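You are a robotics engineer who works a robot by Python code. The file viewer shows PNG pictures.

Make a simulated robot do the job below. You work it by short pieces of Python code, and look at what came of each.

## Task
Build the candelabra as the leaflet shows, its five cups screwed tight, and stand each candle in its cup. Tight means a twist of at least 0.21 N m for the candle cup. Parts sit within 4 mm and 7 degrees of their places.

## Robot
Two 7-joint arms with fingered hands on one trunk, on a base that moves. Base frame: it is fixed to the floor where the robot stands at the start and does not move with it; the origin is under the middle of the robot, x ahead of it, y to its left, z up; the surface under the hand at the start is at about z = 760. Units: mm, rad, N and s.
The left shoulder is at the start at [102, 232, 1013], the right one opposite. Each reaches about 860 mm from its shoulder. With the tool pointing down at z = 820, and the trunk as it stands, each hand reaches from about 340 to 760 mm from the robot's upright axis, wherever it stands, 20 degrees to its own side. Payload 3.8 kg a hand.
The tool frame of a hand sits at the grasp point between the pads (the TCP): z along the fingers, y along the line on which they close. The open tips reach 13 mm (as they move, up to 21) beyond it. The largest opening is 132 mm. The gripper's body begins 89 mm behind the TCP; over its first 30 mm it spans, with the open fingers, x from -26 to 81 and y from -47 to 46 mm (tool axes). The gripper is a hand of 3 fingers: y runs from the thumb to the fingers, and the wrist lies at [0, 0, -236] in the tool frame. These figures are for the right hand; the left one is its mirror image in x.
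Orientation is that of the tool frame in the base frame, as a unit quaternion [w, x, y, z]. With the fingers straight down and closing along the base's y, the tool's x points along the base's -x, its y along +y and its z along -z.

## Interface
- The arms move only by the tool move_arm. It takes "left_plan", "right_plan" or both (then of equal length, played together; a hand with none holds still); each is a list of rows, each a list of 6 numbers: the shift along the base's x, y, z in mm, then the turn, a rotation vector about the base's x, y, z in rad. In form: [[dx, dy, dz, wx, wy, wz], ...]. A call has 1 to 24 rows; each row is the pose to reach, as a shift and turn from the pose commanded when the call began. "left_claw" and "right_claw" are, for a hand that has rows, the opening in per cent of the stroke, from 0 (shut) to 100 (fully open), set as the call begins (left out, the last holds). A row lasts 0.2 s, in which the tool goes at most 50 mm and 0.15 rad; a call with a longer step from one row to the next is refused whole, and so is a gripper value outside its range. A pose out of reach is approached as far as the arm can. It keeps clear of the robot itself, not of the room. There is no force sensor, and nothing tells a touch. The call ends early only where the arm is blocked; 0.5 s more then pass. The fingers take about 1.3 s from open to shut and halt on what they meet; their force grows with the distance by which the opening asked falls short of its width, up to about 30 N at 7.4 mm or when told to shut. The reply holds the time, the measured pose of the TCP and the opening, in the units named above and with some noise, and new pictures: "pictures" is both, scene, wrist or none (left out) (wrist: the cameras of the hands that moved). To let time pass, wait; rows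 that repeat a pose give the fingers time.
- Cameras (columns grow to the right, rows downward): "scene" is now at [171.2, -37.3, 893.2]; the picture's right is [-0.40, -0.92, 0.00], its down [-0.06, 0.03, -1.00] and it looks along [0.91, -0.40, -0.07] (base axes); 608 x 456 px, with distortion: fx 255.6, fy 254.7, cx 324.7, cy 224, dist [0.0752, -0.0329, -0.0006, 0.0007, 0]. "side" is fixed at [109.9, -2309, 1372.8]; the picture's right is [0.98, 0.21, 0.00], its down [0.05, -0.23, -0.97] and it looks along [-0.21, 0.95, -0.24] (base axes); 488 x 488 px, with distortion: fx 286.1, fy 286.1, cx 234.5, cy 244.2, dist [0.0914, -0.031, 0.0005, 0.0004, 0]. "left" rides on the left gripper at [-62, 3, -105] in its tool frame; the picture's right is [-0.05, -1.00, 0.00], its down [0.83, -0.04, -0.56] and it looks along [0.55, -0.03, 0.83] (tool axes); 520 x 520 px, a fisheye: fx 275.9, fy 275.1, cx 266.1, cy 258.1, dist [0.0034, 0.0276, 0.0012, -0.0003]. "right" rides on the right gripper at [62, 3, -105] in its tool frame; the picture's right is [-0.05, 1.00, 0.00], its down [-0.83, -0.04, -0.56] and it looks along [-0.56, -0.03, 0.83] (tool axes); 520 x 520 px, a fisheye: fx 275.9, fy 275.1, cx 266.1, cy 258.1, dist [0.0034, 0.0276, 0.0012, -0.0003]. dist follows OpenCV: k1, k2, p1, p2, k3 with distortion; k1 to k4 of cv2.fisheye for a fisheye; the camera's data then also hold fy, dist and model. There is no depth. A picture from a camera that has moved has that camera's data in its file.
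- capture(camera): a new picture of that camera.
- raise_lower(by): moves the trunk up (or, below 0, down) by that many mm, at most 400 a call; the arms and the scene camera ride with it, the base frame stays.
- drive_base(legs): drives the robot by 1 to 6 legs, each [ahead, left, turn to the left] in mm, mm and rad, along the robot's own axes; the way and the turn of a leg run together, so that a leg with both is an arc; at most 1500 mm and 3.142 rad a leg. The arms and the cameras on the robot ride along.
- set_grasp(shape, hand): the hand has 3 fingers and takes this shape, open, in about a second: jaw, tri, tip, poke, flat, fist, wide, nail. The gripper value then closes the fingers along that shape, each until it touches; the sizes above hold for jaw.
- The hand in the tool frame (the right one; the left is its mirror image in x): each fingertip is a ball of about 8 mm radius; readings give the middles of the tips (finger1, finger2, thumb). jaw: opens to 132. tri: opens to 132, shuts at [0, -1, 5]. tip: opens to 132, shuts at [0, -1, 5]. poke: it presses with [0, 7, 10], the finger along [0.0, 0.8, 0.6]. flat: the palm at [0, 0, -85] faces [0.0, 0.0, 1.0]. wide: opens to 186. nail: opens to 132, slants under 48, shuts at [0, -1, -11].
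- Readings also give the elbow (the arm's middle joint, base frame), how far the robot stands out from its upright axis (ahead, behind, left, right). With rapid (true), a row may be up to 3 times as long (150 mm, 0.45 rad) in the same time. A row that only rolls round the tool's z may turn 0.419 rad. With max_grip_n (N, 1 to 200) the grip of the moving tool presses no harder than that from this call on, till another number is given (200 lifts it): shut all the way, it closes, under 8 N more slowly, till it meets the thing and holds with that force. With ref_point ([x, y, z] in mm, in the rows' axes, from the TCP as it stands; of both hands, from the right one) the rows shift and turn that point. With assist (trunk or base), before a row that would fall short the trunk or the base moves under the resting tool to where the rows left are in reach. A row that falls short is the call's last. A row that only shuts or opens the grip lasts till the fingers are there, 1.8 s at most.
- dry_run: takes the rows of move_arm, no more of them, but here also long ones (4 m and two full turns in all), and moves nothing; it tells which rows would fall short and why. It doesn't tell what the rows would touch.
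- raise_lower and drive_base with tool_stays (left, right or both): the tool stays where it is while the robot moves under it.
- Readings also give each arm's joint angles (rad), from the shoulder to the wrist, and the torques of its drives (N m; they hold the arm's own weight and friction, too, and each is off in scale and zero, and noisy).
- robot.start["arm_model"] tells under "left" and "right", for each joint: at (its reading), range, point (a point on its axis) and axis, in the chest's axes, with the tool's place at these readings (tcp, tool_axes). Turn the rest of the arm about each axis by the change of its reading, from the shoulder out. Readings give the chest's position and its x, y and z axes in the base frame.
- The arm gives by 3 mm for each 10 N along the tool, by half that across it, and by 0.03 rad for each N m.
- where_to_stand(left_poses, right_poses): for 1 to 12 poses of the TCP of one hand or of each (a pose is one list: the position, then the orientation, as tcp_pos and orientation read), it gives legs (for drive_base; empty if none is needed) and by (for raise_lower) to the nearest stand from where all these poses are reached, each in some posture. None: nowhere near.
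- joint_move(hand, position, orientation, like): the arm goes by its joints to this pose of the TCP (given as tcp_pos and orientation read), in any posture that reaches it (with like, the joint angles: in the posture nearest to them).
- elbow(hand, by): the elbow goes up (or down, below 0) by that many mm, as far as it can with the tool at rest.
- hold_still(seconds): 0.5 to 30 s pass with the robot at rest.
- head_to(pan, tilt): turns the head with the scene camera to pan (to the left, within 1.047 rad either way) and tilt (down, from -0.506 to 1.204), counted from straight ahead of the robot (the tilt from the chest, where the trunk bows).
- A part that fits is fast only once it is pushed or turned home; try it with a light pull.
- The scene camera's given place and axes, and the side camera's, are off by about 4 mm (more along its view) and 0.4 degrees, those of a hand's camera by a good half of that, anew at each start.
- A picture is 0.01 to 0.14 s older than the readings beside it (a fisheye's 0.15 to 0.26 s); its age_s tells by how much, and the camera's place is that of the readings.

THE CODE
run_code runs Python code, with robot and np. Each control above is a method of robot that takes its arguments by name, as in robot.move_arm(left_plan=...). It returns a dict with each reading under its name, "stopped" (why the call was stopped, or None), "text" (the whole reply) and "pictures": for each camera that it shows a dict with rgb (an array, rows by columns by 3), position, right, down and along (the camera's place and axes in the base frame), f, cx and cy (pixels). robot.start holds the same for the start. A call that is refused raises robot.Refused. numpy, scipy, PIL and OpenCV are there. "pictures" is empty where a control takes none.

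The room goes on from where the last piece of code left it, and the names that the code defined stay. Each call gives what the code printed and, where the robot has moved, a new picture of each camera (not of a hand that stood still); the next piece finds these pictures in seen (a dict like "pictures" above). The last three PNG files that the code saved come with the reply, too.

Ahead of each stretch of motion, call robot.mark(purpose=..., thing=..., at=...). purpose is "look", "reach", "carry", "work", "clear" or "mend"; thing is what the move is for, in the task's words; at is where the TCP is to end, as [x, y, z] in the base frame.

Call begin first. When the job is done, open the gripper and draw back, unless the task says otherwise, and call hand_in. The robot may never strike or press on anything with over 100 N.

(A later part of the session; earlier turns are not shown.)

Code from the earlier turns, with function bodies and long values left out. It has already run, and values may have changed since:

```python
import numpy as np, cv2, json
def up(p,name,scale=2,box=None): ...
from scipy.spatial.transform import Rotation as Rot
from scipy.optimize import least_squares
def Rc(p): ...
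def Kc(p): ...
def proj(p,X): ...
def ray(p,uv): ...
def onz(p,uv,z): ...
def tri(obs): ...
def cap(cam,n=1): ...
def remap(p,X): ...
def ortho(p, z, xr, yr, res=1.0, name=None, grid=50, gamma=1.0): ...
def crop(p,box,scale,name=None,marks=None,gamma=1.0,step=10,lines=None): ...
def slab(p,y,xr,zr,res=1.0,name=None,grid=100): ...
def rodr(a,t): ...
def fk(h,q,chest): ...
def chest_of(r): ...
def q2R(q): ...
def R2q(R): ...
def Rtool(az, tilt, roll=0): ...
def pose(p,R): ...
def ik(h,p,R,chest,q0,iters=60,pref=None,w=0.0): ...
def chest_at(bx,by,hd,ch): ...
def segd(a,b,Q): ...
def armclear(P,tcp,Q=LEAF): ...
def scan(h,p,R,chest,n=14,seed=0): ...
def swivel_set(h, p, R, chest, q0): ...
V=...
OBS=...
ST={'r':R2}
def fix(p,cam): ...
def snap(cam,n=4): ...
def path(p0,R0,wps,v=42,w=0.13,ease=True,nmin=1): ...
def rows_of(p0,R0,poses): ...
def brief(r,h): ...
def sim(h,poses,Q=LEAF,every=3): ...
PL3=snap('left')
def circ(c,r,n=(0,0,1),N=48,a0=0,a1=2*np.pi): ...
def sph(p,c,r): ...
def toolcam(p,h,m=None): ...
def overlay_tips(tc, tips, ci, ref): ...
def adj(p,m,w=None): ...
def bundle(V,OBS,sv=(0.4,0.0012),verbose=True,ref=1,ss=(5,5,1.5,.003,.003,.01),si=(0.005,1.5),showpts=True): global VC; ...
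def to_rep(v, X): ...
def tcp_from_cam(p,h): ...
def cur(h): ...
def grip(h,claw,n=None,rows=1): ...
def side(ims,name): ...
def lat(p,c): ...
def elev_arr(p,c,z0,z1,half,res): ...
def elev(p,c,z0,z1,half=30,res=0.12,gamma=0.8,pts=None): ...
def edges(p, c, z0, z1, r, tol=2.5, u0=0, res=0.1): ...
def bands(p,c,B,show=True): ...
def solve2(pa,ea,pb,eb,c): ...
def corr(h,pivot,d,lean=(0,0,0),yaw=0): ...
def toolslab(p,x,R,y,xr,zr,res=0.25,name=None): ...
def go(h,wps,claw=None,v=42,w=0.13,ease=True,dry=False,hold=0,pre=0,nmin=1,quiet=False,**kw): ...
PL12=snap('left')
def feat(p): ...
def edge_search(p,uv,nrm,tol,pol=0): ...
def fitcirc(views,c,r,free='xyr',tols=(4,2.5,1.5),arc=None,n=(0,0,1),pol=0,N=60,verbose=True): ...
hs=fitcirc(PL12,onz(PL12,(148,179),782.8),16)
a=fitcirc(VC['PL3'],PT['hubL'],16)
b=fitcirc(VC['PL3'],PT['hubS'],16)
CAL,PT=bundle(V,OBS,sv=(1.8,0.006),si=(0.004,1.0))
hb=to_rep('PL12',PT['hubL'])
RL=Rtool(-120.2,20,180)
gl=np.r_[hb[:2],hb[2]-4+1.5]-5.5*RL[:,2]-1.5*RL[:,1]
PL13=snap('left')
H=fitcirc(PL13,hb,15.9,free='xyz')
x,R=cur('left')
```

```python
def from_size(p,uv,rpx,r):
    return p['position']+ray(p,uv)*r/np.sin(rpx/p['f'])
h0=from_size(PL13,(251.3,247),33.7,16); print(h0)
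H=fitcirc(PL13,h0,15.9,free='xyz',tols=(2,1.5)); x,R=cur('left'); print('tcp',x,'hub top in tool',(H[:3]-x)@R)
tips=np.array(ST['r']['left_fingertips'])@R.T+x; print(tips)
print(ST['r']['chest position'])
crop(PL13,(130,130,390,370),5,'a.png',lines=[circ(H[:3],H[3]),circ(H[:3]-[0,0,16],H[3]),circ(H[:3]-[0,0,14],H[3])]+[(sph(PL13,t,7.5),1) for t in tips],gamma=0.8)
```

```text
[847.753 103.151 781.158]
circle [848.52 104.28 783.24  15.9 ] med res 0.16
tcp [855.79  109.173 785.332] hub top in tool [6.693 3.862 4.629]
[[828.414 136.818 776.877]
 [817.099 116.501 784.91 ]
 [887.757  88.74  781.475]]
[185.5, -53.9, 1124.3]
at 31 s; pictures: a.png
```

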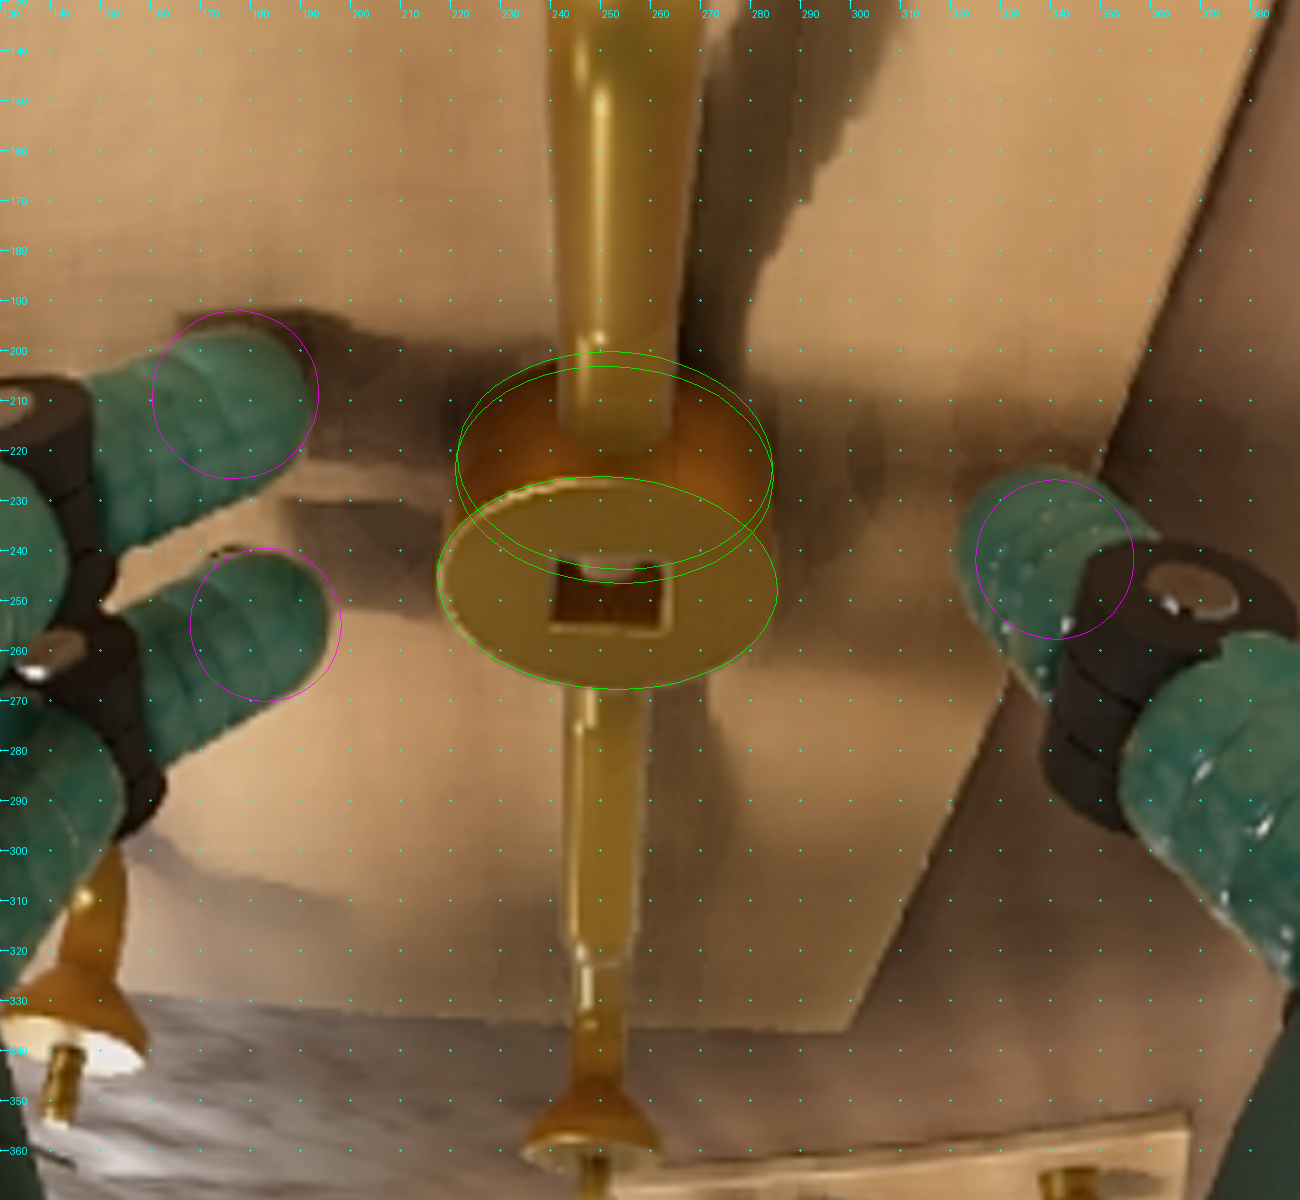

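```python
x,R=cur('left')
r=go('left',[(x+[-3.6,-3.0,2.6],R)],claw=38,ease=False,nmin=2)
PL14=snap('left')
H=fitcirc(PL14,H[:3],15.9,free='xyz',tols=(5,3,2,1.5)); x,R=cur('left'); print('tcp',x,'hub top in tool',(H[:3]-x)@R)
tips=np.array(ST['r']['left_fingertips'])@R.T+x; print(tips)
crop(PL14,(130,130,390,370),4,'a.png',lines=[circ(H[:3],H[3]),circ(H[:3]-[0,0,15.5],H[3])]+[(sph(PL14,t,7.5),1) for t in tips],gamma=0.8)
```

```text
left t 32.4 stop None tcp [852.2 105.4 786.8] z [-0.168 -0.295 -0.94 ] y [-0.867  0.499 -0.002] w 45.8 
   q [ 1.43  1.45 -1.52  1.11 -0.88  1.17 -0.21] elb [634.7, 273.1, 1128.1] leafclear 58 tau [7.01, 7.07, 1.53, -0.31, -0.03, 0.22, -0.05]
   NOTE ["left joints allow a turn about the tool's z of: [2.793, -3.316]"]
circle [852.46 113.63 793.61  15.9 ] med res 0.55
tcp [849.826 105.582 786.289] hub top in tool [-5.32  1.7  -9.7 ]
[[829.401 128.046 777.361]
 [817.315 109.582 786.138]
 [877.043  88.503 782.441]]
at 32 s; pictures: scene, left, side, a.png
```

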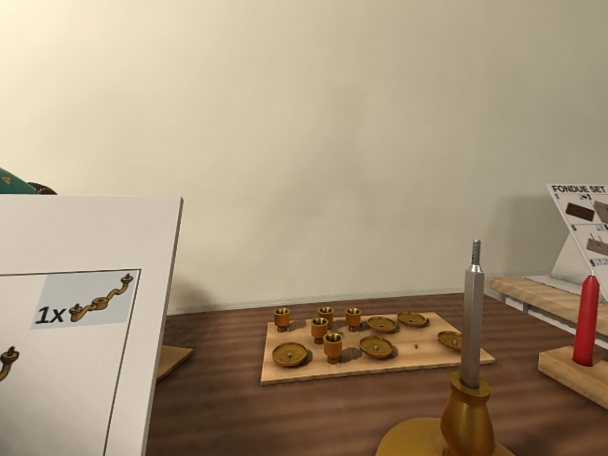

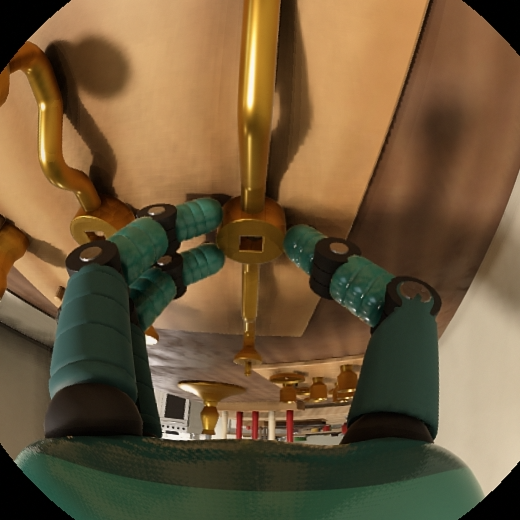

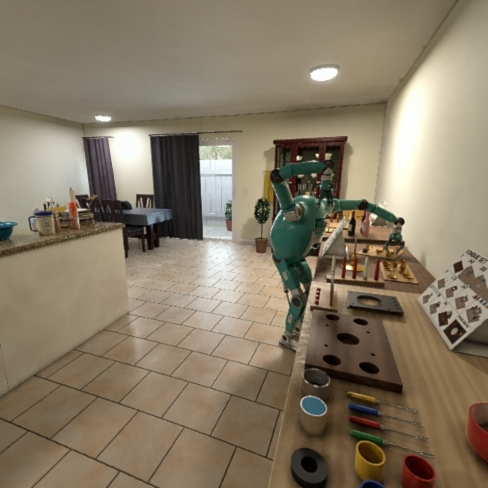

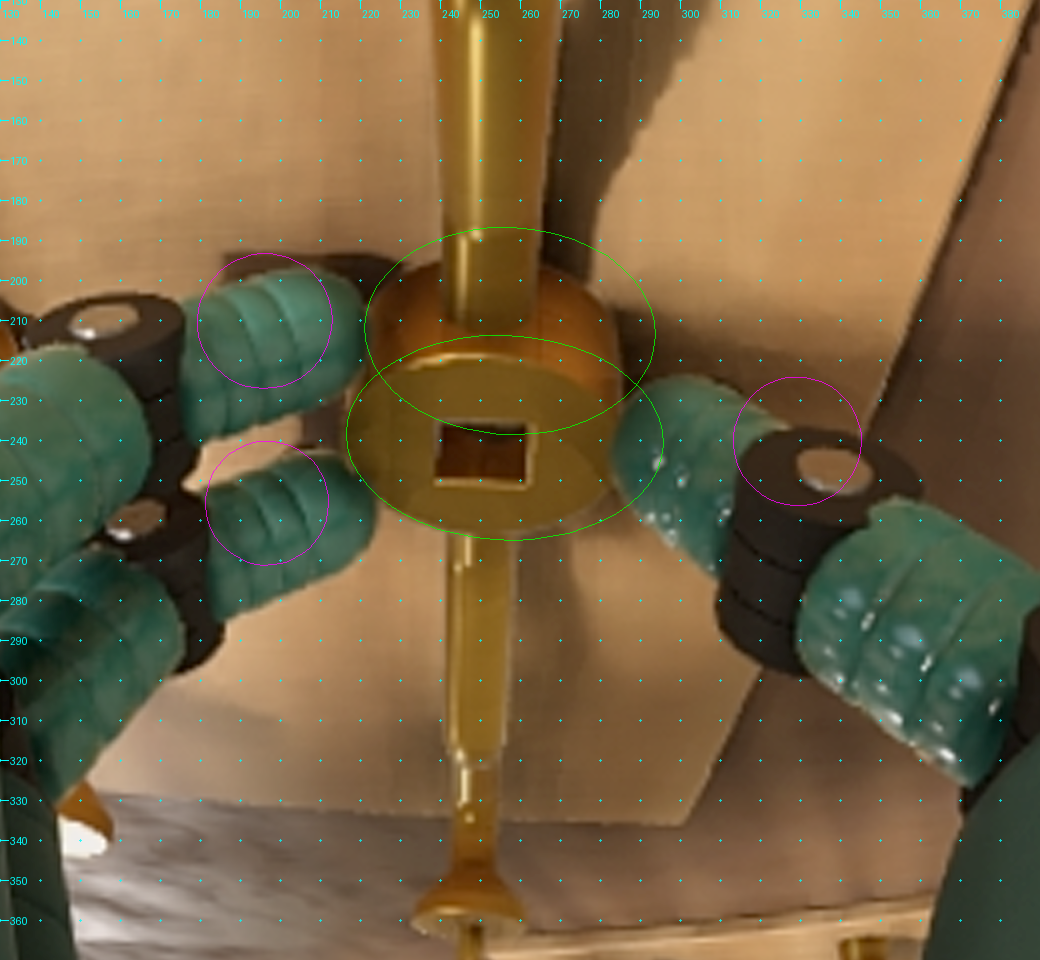

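```python
PL14=snap('left')
h0=from_size(PL14,(250.5,241),33.7,15.9)
H=fitcirc(PL14,h0,15.9,free='xyz',tols=(2,1.5)); x,R=cur('left'); print('tcp',x,'hub top in tool',(H[:3]-x)@R,'hub',H[:3])
tt=np.array([[-12,20,5.5],[12,20,5.5],[0,-20,4.5]]); tips=tt@R.T+x; print(tips)
crop(PL14,(160,160,350,320),7,'a.png',lines=[circ(H[:3],H[3]),circ(H[:3]-[0,0,15.5],H[3])]+[(sph(PL14,t,7.5),1) for t in tips],gamma=0.8)
print(ST['r']['text'])
```

```text
circle [844.29 105.29 784.72  15.9 ] med res 0.26
tcp [849.826 105.582 786.289] hub top in tool [2.301 4.659 2.489] hub [844.29  105.287 784.72 ]
[[837.168 123.697 777.023]
 [825.935 104.107 785.15 ]
 [866.429  94.317 782.082]]
time_s: 32.4
left_tcp_pos: [852.2, 105.4, 786.8]
left_orientation: [-0.149, -0.493, 0.853, -0.087]
left_width: 45.8
left_shape: jaw
left_fingertips: [[-11.8, 28.9, 5.2], [11.9, 30.2, 4.4], [-0.1, -32.1, 4.1]]
left_joint angles: [1.428, 1.45, -1.525, 1.114, -0.881, 1.168, -0.206]
left_joint torques: [7.01, 7.07, 1.53, -0.31, -0.03, 0.22, -0.05]
left_elbow: [634.7, 273.1, 1128.1]
right_tcp_pos: [275.6, -467.0, 1190.1]
right_orientation: [0.0, 0.269, 0.963, 0.0]
right_width: 131.9
right_shape: jaw
right_fingertips: [[12.8, 73.5, 4.6], [-12.6, 73.5, 4.7], [0.0, -74.9, 4.4]]
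right_joint angles: [0.641, 2.45, 0.22, 1.897, -0.592, 1.695, 2.131]
right_joint torques: [5.18, 6.93, 5.64, -4.54, -0.05, -0.05, 0.06]
right_elbow: [-15.5, -456.3, 1366.3]
left joints allow a turn about the tool's z of: [2.793, -3.316]
trunk travel left (down, up): [-420.0, 61.0]
robot x, y, heading: [165.8, -42.1, -0.549]
stands out: [579.0, 280.0, 615.0, 527.0]
chest position: [187.5, -53.2, 1123.6]
chest axes: [[0.7998, -0.4856, -0.3529], [0.519, 0.8548, 0.0001], [0.3016, -0.1832, 0.9357]]
head pan, tilt: [0.218, 0.099]
at 32 s; pictures: a.png
```

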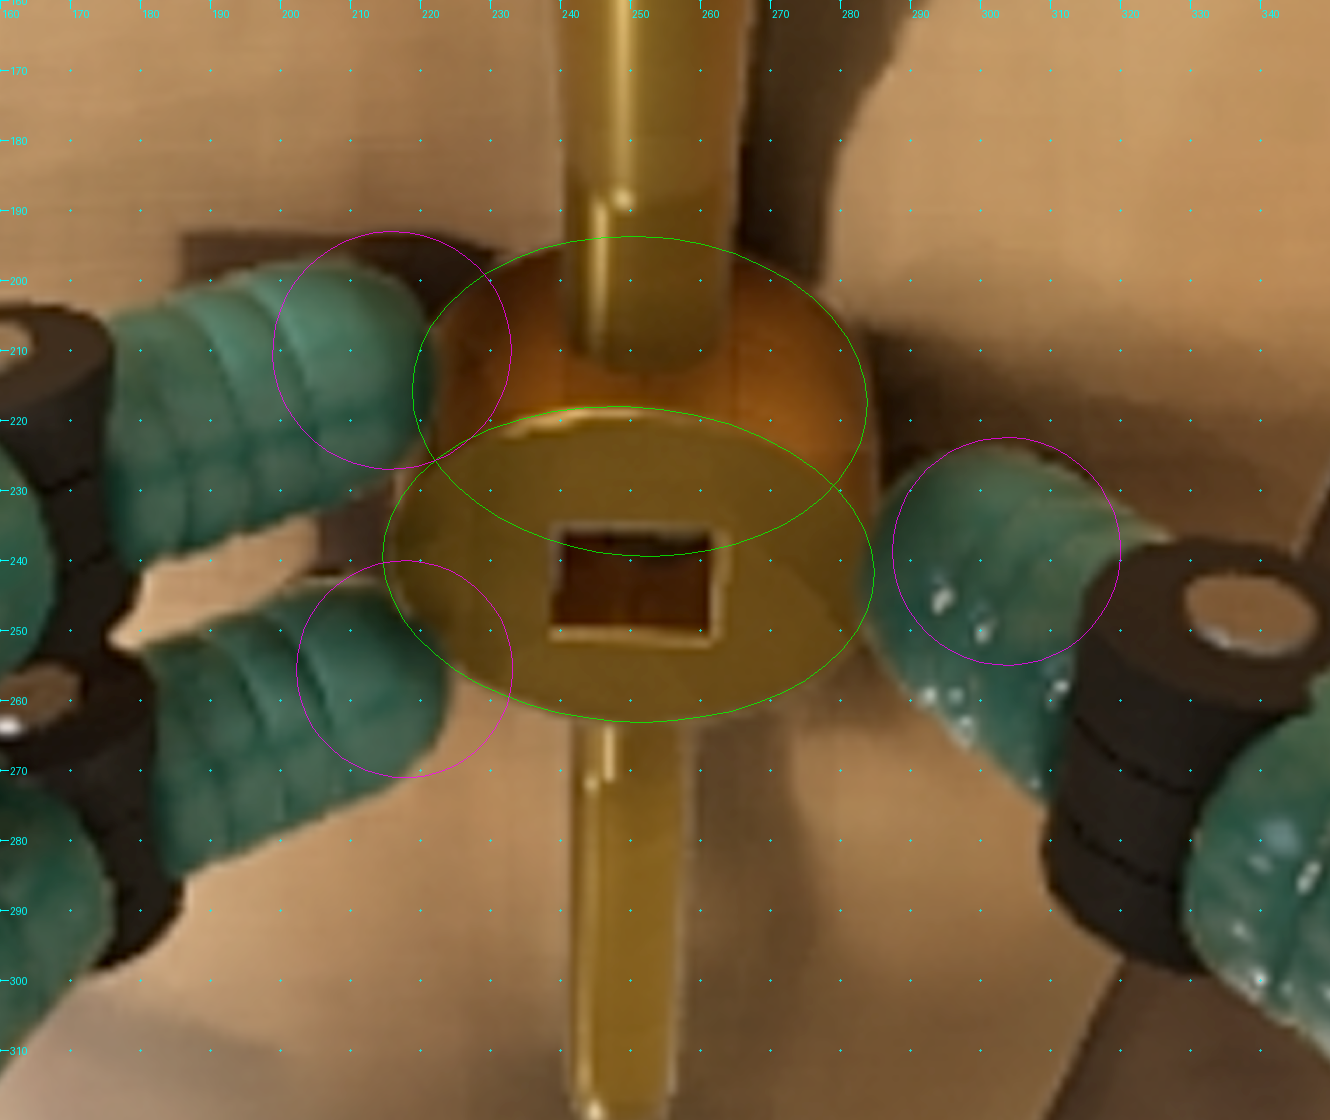

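```python
r=grip('left',0,22)
robot.mark(purpose="carry",thing="long arm",at=[503,-317,888])
x,R=cur('left')
r=go('left',[(x+[0,0,45],R)],v=16)
print(r['left_fingertips'])
PL15=snap('left')
x,R=cur('left')
H=fitcirc(PL15,x+R@[2.3,4.7,2.5],15.9,free='xyz',tols=(3,2,1.5)); print('tcp',x,'hub top in tool',(H[:3]-x)@R)
crop(PL15,(140,0,370,400),3.3,'a.png',lines=[circ(H[:3],H[3]),circ(H[:3]-[0,0,15.5],H[3])],gamma=0.8)
```

```text
left t 33.9 stop None tcp [849.7 106.8 787.4] z [-0.172 -0.293 -0.941] y [-0.868  0.497  0.003] w 24.5 
   q [ 1.43  1.45 -1.52  1.12 -0.88  1.17 -0.2 ] elb [637.7, 274.2, 1129.1] leafclear 59 tau [7.43, 6.17, 1.9, -0.81, -0.1, -0.53, -0.08]
   NOTE ["left joints allow a turn about the tool's z of: [2.793, -3.316]"]
   tips [[-12.2, 20.8, 4.5], [11.8, 20.5, 5.1], [-0.5, -22.3, 4.0]]
left t 35.2 stop None tcp [850.3 106.3 830.7] z [-0.167 -0.297 -0.94 ] y [-0.868  0.496 -0.003] w 23.3 
   q [ 1.49  1.52 -1.5   1.18 -0.91  1.24 -0.15] elb [628.6, 283.8, 1146.6] leafclear 69 tau [9.58, 7.22, 3.38, -0.63, 0.34, 0.12, 0.05]
   NOTE ["left joints allow a turn about the tool's z of: [2.793, -3.316]"]
[[-11.6, 19.4, 5.6], [12.4, 16.2, 4.6], [0.9, -17.6, 2.9]]
circle [837.71  96.96 817.31  15.9 ] med res 0.73
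tcp [849.35  105.485 829.319] hub top in tool [ 8.33   5.826 15.781]
at 35 s; pictures: scene, left, side, a.png
```

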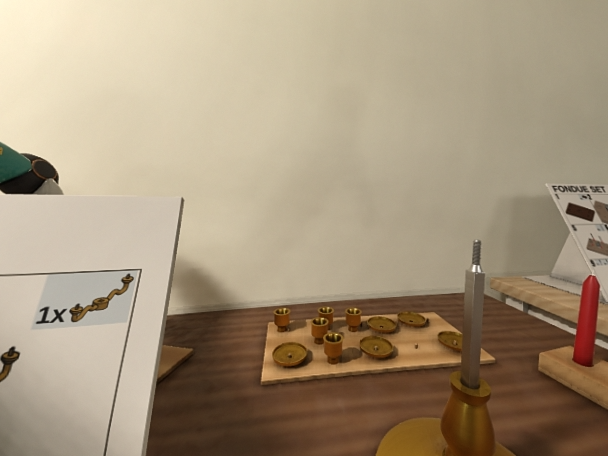

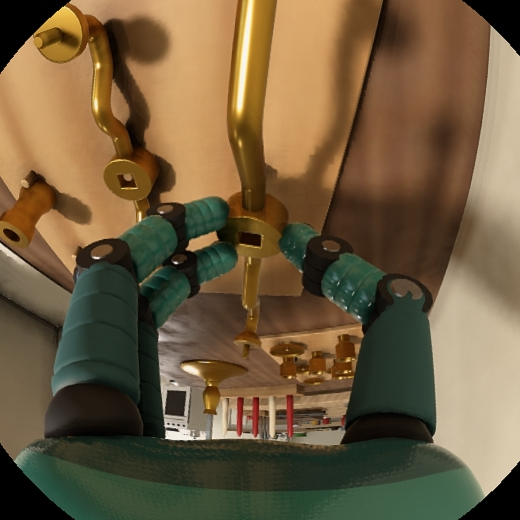

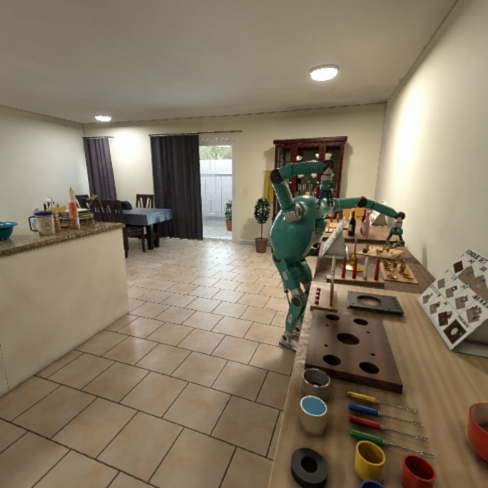

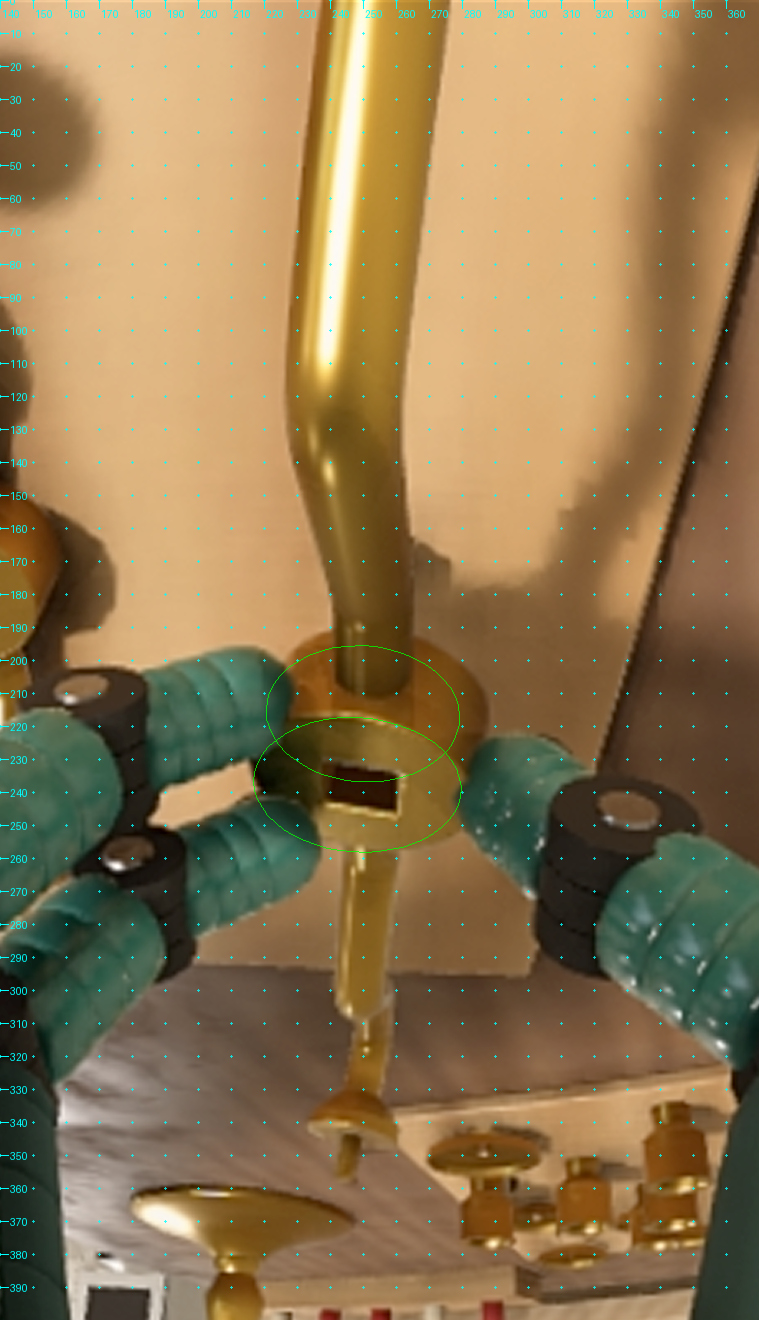

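```python
def T(o): 
    X,e=tri([(VC[v],uv) for v,uv in o.items()]); return X,np.abs(e).max()
for n,o,hb_ in [('Lnear collar',{'PL3':(335.2,245.5),'PL4':(280.4,288.5),'PL12':(254.4,295.8),'PL2':(64.8,148.8)},'hubL'),('Lnear stud',{'PL3':(337,251.3),'PL4':(280.6,296),'PL12':(254,307.3)},'hubL'),('Lfar collar',{'PL4':(429.5,233.3),'PL3':(377.3,47.3)},'hubL'),
  ('Sfar collar',{'PL4':(351.8,223.7),'PL3':(291.6,77.7),'PL12':(99.6,63.8)},'hubS'),('Snear collar',{'PL4':(250.6,273.7),'PL3':(281.8,222),'PL2':(57.7,192)},'hubS'),('Snear stud',{'PL4':(250.6,284),'PL3':(282.3,227.3)},'hubS')]:
    X,e=T(o); d=X-PT[hb_]; print(n,X.round(1),round(e,1),'r',np.hypot(*d[:2]).round(1),'az',np.degrees(np.arctan2(d[1],d[0])).round(1),'dz',d[2].round(1))
a=crop(PL15,(205,185,300,270),9,gamma=0.7); b=crop(PL15,(220,290,280,370),9,gamma=0.7); side([a,b],'a.png')
```

```text
Lnear collar [782.5  -8.2 799.5] 0.7 r 130.6 az -120.3 dz 17.5
Lnear stud [782.5  -9.1 811.5] 0.8 r 131.4 az -120.1 dz 29.6
Lfar collar [913.3 216.6 801.3] 0.4 r 129.5 az 59.9 dz 19.3
Sfar collar [824.7 221.9 800.6] 1.0 r 89.9 az 59.9 dz 18.5
Snear collar [734.1  66.3 800. ] 0.6 r 90.3 az -120.3 dz 17.9
Snear stud [734.8  67.8 814.2] 0.3 r 88.6 az -120.4 dz 32.2
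at 35 s; pictures: a.png
```

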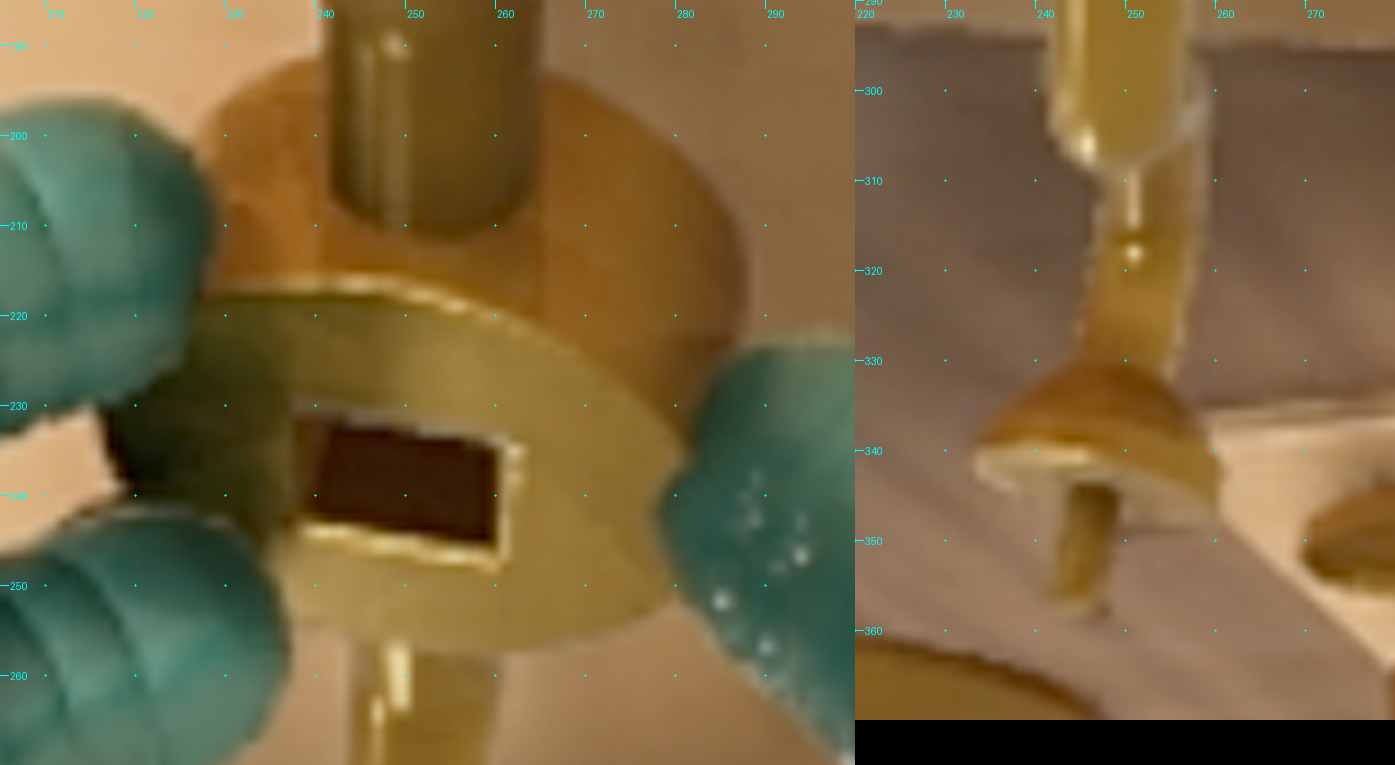

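```python
def pnp(obs,c0,R0,prior=None):
    # obs: list of (camera, model point, uv, sigma)
    def res(v):
        R=Rot.from_rotvec(v[3:]).as_matrix()@R0
        o=[(proj(p,c0+v[:3]+R@np.array(m,float))-np.array(uv))/sg for p,m,uv,sg in obs]
        if prior is not None: o.append(v/np.array(prior))
        return np.concatenate(o)
    so=least_squares(res,np.zeros(6)); R=Rot.from_rotvec(so.x[3:]).as_matrix()@R0
    print('res',so.fun.round(1)); return c0+so.x[:3],R
x,R=cur('left'); Rp0=Rot.from_euler('z',-120.2,degrees=True).as_matrix()
k=5.8
obs=[(PL15,(-k,-k,0),(237.3,229.8),1),(PL15,(-k,k,0),(262.7,234.2),1),(PL15,(k,k,0),(261,248),1),(PL15,(k,-k,0),(238,244),1),(PL15,(130,0,18),(246.8,343.3),.7),(PL15,(130,0,31),(244.5,357.5),.7),(PL15,(130,-12,18),(233.3,340.5),1),(PL15,(130,12,18),(260.5,346),1),(PL15,(0,-16,0),(215.5,233),1.5)]
cp,Rp=pnp(obs,x+R@[2.3,4.7,2.5],Rp0,prior=[3,3,3,1,1,1])
print(cp,(cp-x)@R,Rot.from_matrix(Rp).as_euler('ZYX',degrees=True))
def armlines(c,R,r=130):
    n=R[:,2]; L=[circ(c,16,n),circ(c-15.5*n,16,n),c+np.array([[-5.5,-5.5,0],[5.5,-5.5,0],[5.5,5.5,0],[-5.5,5.5,0],[-5.5,-5.5,0]])@R.T]
    for sg in (1,-1): L+=[circ(c+R@[sg*r,0,18],12,n),c+np.array([[sg*r,0,18],[sg*r,0,31]])@R.T]
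    return L
crop(PL15,(180,170,330,380),5,'a.png',lines=armlines(cp,Rp),gamma=0.8)
```

```text
res [-0.6 -0.1 -0.1 -0.3  0.8  0.2 -0.2  0.2  0.3 -0.1 -0.7  0.2  0.   0.   0.3 -0.2  0.3  0.5  0.   0.1 -0.7  0.  -0.2  0. ]
[843.82  105.435 825.79 ] [1.439 4.765 4.272] [-119.467    5.648    8.784]
at 35 s; pictures: a.png
```

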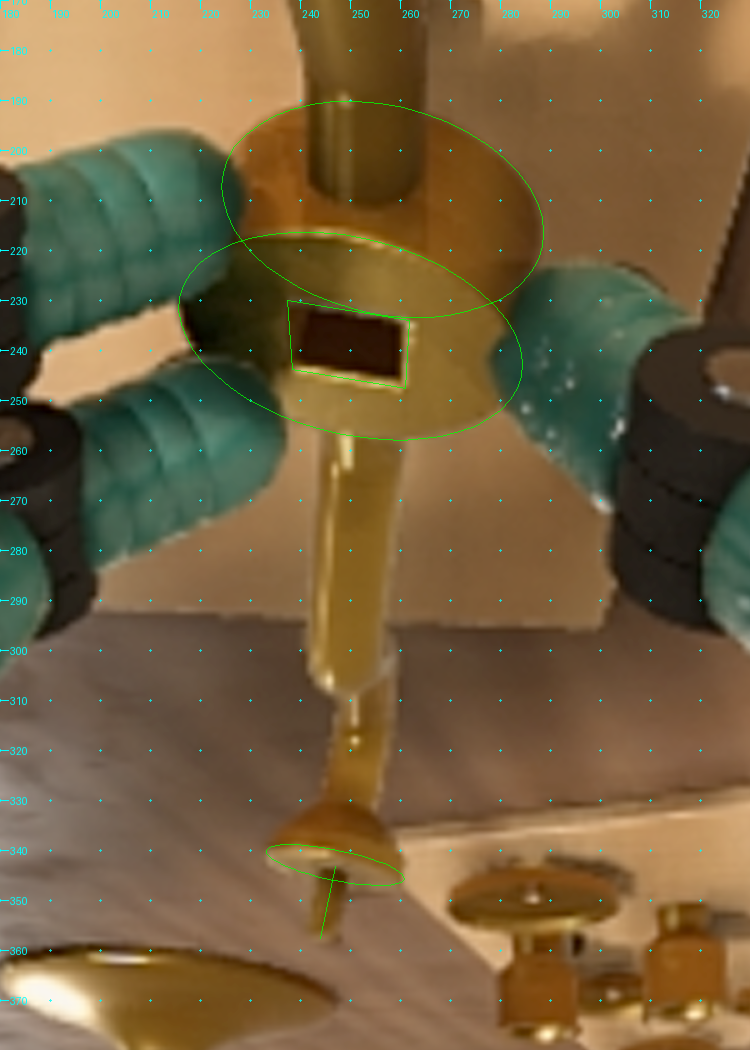

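```python
x,R=cur('left')
print('tips in part frame',((np.array(ST['r']['left_fingertips'])@R.T+x)-cp)@Rp)
def place_pose(h,cp,Rp,ct,Rt):
    x,R=cur(h); Q=Rt@Rp.T; return np.array(ct)+Q@(x-cp),Q@R
e1=np.array([np.cos(np.radians(-120)),np.sin(np.radians(-120)),0]); e2=np.array([np.cos(np.radians(-30)),np.sin(np.radians(-30)),0])
ct=np.array([848.3,104.6,781.3])+35*e1+15*e2; Rt=Rot.from_euler('z',-120,degrees=True).as_matrix()
xa,Ra=place_pose('left',cp,Rp,ct,Rt); print(xa,Ra)
robot.mark(purpose="mend",thing="long arm",at=xa.tolist())
r=go('left',[(xa+[0,0,22],Ra),(xa,Ra)],v=11,w=0.05)
PL16=snap('left')
crop(PL16,(140,100,370,400),4,'a.png',gamma=0.8)
```

```text
tips in part frame [[-11.321 -15.405  -4.527]
 [  9.934 -10.715   6.125]
 [ -0.884  22.267  -2.405]]
[849.867  66.858 783.77 ] [[-0.401 -0.852 -0.337]
 [-0.81   0.502 -0.303]
 [ 0.427  0.152 -0.891]]
left t 37.1 stop None tcp [849.6  66.8 786.9] z [-0.333 -0.301 -0.894] y [-0.854  0.498  0.15 ] w 23.3 
   q [ 1.45  1.24 -1.49  0.79 -0.83  1.43 -0.22] elb [658.3, 215.4, 1096.6] leafclear 44 tau [10.49, 6.65, 1.33, -0.87, 0.2, 0.36, -0.05]
   NOTE ["left joints allow a turn about the tool's z of: [2.793, -3.316]"]
at 37 s; pictures: scene, left, side, a.png
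```

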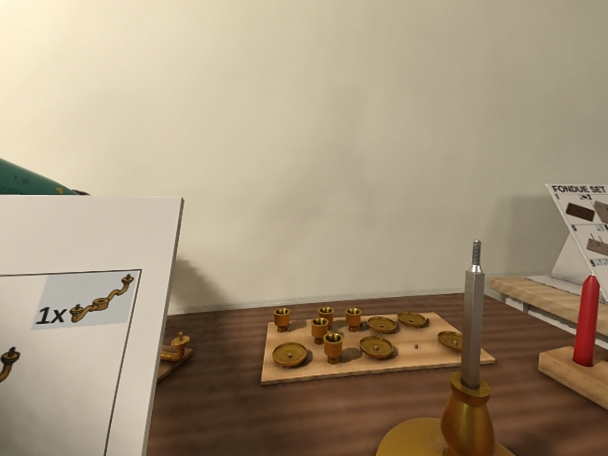

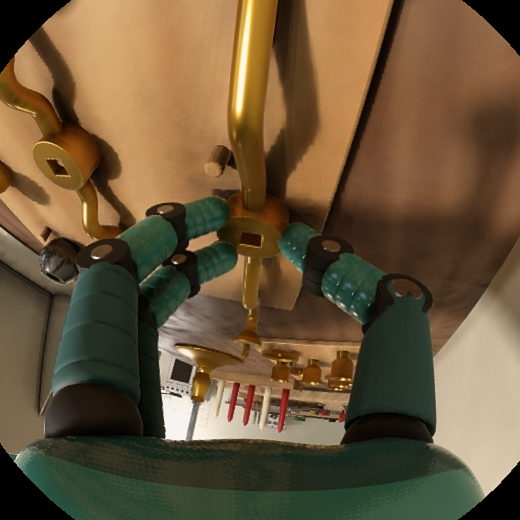

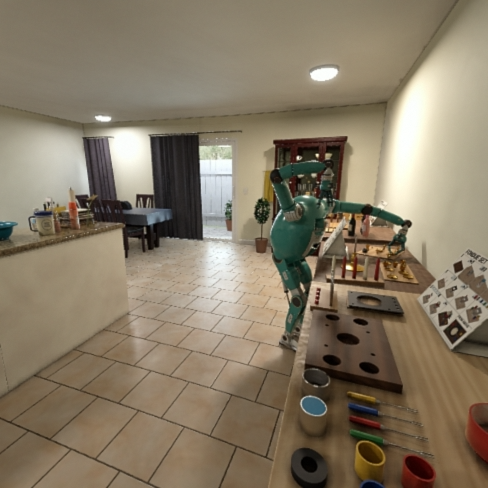

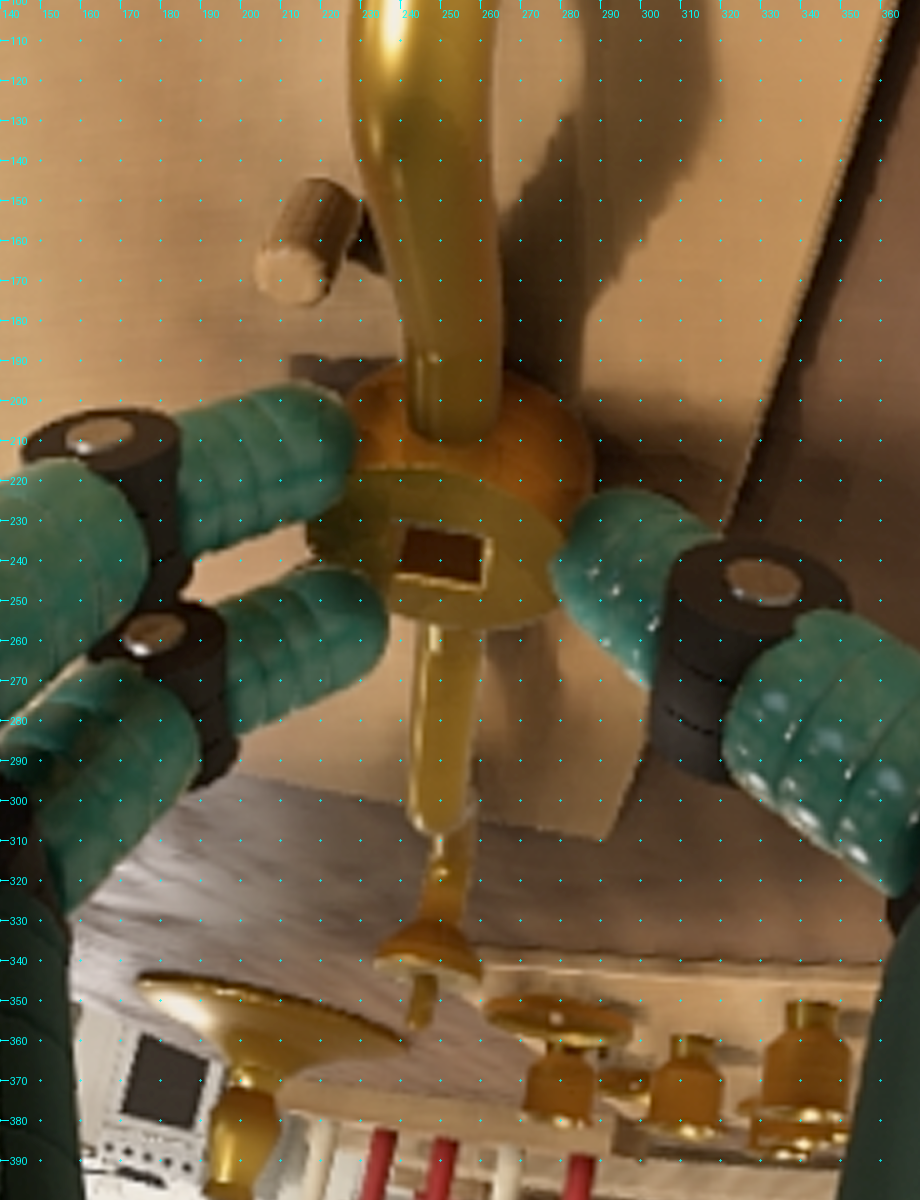

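```python
RL2=Rtool(-120,2,180)
x,R=cur('left')
r=go('left',[(np.r_[ct[:2],797]-1.5*RL2[:,1],RL2)],claw=42,pre=2,v=12,w=0.11)
PL17=snap('left')
x,R=cur('left')
H=fitcirc(PL17,ct,15.9,free='xyz',tols=(6,4,2,1.5)); print('tcp',x,'hub top in tool',(H[:3]-x)@R,r['left_fingertips'])
crop(PL17,(140,60,370,340),4.5,'a.png',gamma=0.8,lines=[circ(H[:3],15.9),circ(H[:3]-[0,0,15.5],15.9)])
```

```text
left t 39.9 stop None tcp [846.6  62.9 796.6] z [-0.019 -0.034 -0.999] y [-0.867  0.498 -0.   ] w 55.3 
   q [ 1.66  1.42 -1.69  1.39 -1.29  1.11  0.28] elb [644.6, 250.0, 1158.0] leafclear 73 tau [9.68, 4.66, 2.68, -0.9, -0.13, 0.11, 0.02]
   NOTE ["left joints allow a turn about the tool's z of: [3.316, -2.793]"]
circle [842.38  68.01 784.88  15.9 ] med res 0.16
tcp [846.317  64.608 796.748] hub top in tool [-1.445  5.107 11.824] [[-12.2, 36.1, 5.6], [11.1, 36.3, 5.2], [0.0, -36.5, 3.6]]
at 40 s; pictures: scene, left, side, a.png
```

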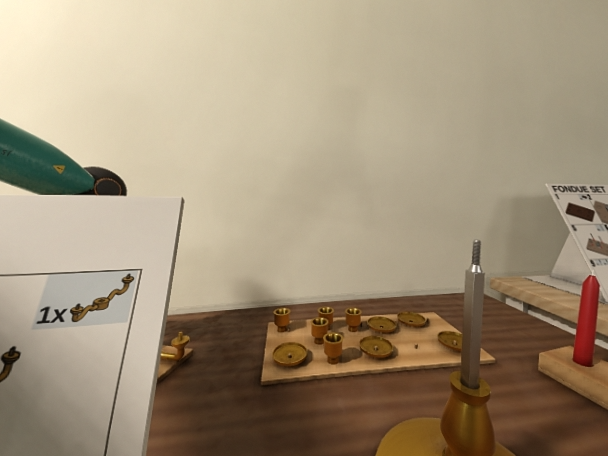

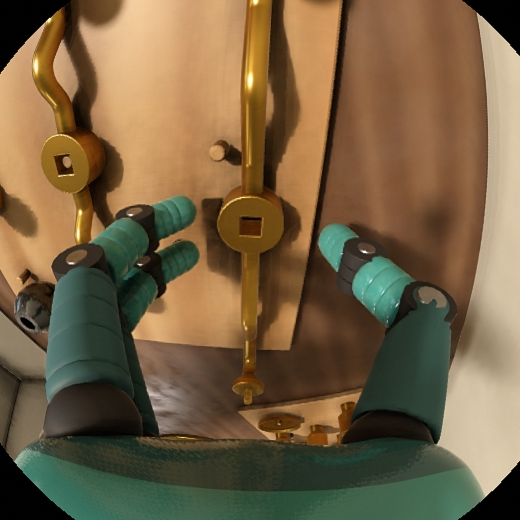

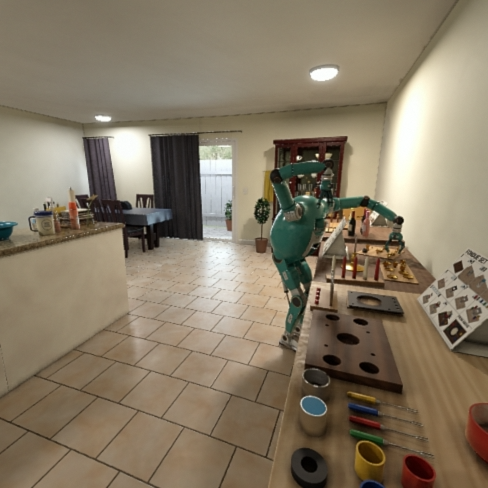

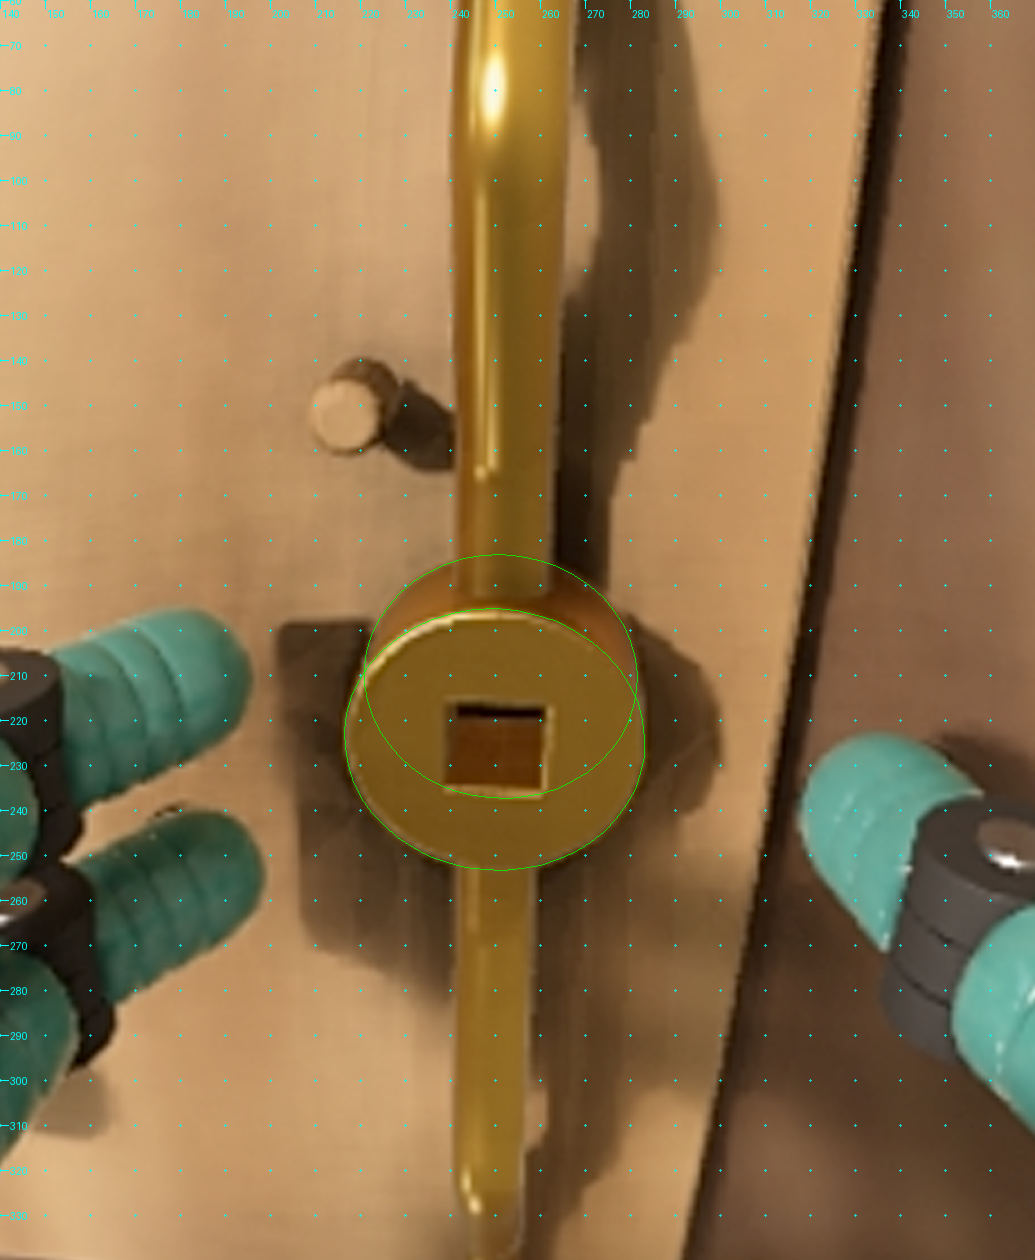

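```python
x,R=cur('left'); tgt=H[:3]-R@np.array([0,4,-0.4])
robot.mark(purpose="mend",thing="long arm",at=tgt.tolist())
r=go('left',[(tgt,R)],v=7,ease=False)
PL18=snap('left'); x,R=cur('left'); H2=fitcirc(PL18,x+R@[0,4,-0.4],15.9,free='xyz',tols=(4,3,2,1.5)); t_=(H2[:3]-x)@R; print('hub top in tool',t_)
if abs(t_[0])<2.5 and abs(t_[1]-4)<2.5 and t_[2]<1.5:
    r=grip('left',0,20)
PL19=snap('left')
side([crop(PL18,(160,150,350,340),4,gamma=0.8,lines=[circ(H2[:3],15.9)]),crop(PL19,(160,150,350,340),4,gamma=0.8)],'a.png')
```

```text
left t 40.7 stop None tcp [844.   64.2 784.5] z [-0.024 -0.035 -0.999] y [-0.866  0.5    0.003] w 55.3 
   q [ 1.63  1.41 -1.69  1.38 -1.29  1.08  0.27] elb [643.9, 249.8, 1149.1] leafclear 70 tau [9.53, 5.29, 2.48, -0.39, -0.2, -0.04, -0.04]
   NOTE ["left joints allow a turn about the tool's z of: [3.316, -2.793]"]
circle [842.7   68.65 781.98  15.9 ] med res 0.13
hub top in tool [-0.766  2.98   0.53 ]
left t 42.4 stop None tcp [844.2  64.4 784.4] z [-0.024 -0.035 -0.999] y [-0.866  0.5    0.003] w 23.5 
   q [ 1.63  1.41 -1.69  1.38 -1.29  1.08  0.27] elb [643.9, 249.8, 1149.1] leafclear 70 tau [9.54, 4.44, 2.91, -0.8, -0.11, 0.03, -0.05]
   NOTE ["left joints allow a turn about the tool's z of: [3.316, -2.793]"]
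   tips [[-12.2, 19.4, 6.0], [11.6, 19.3, 4.5], [-0.3, -20.2, 3.9]]
at 42 s; pictures: scene, left, side, a.png
```

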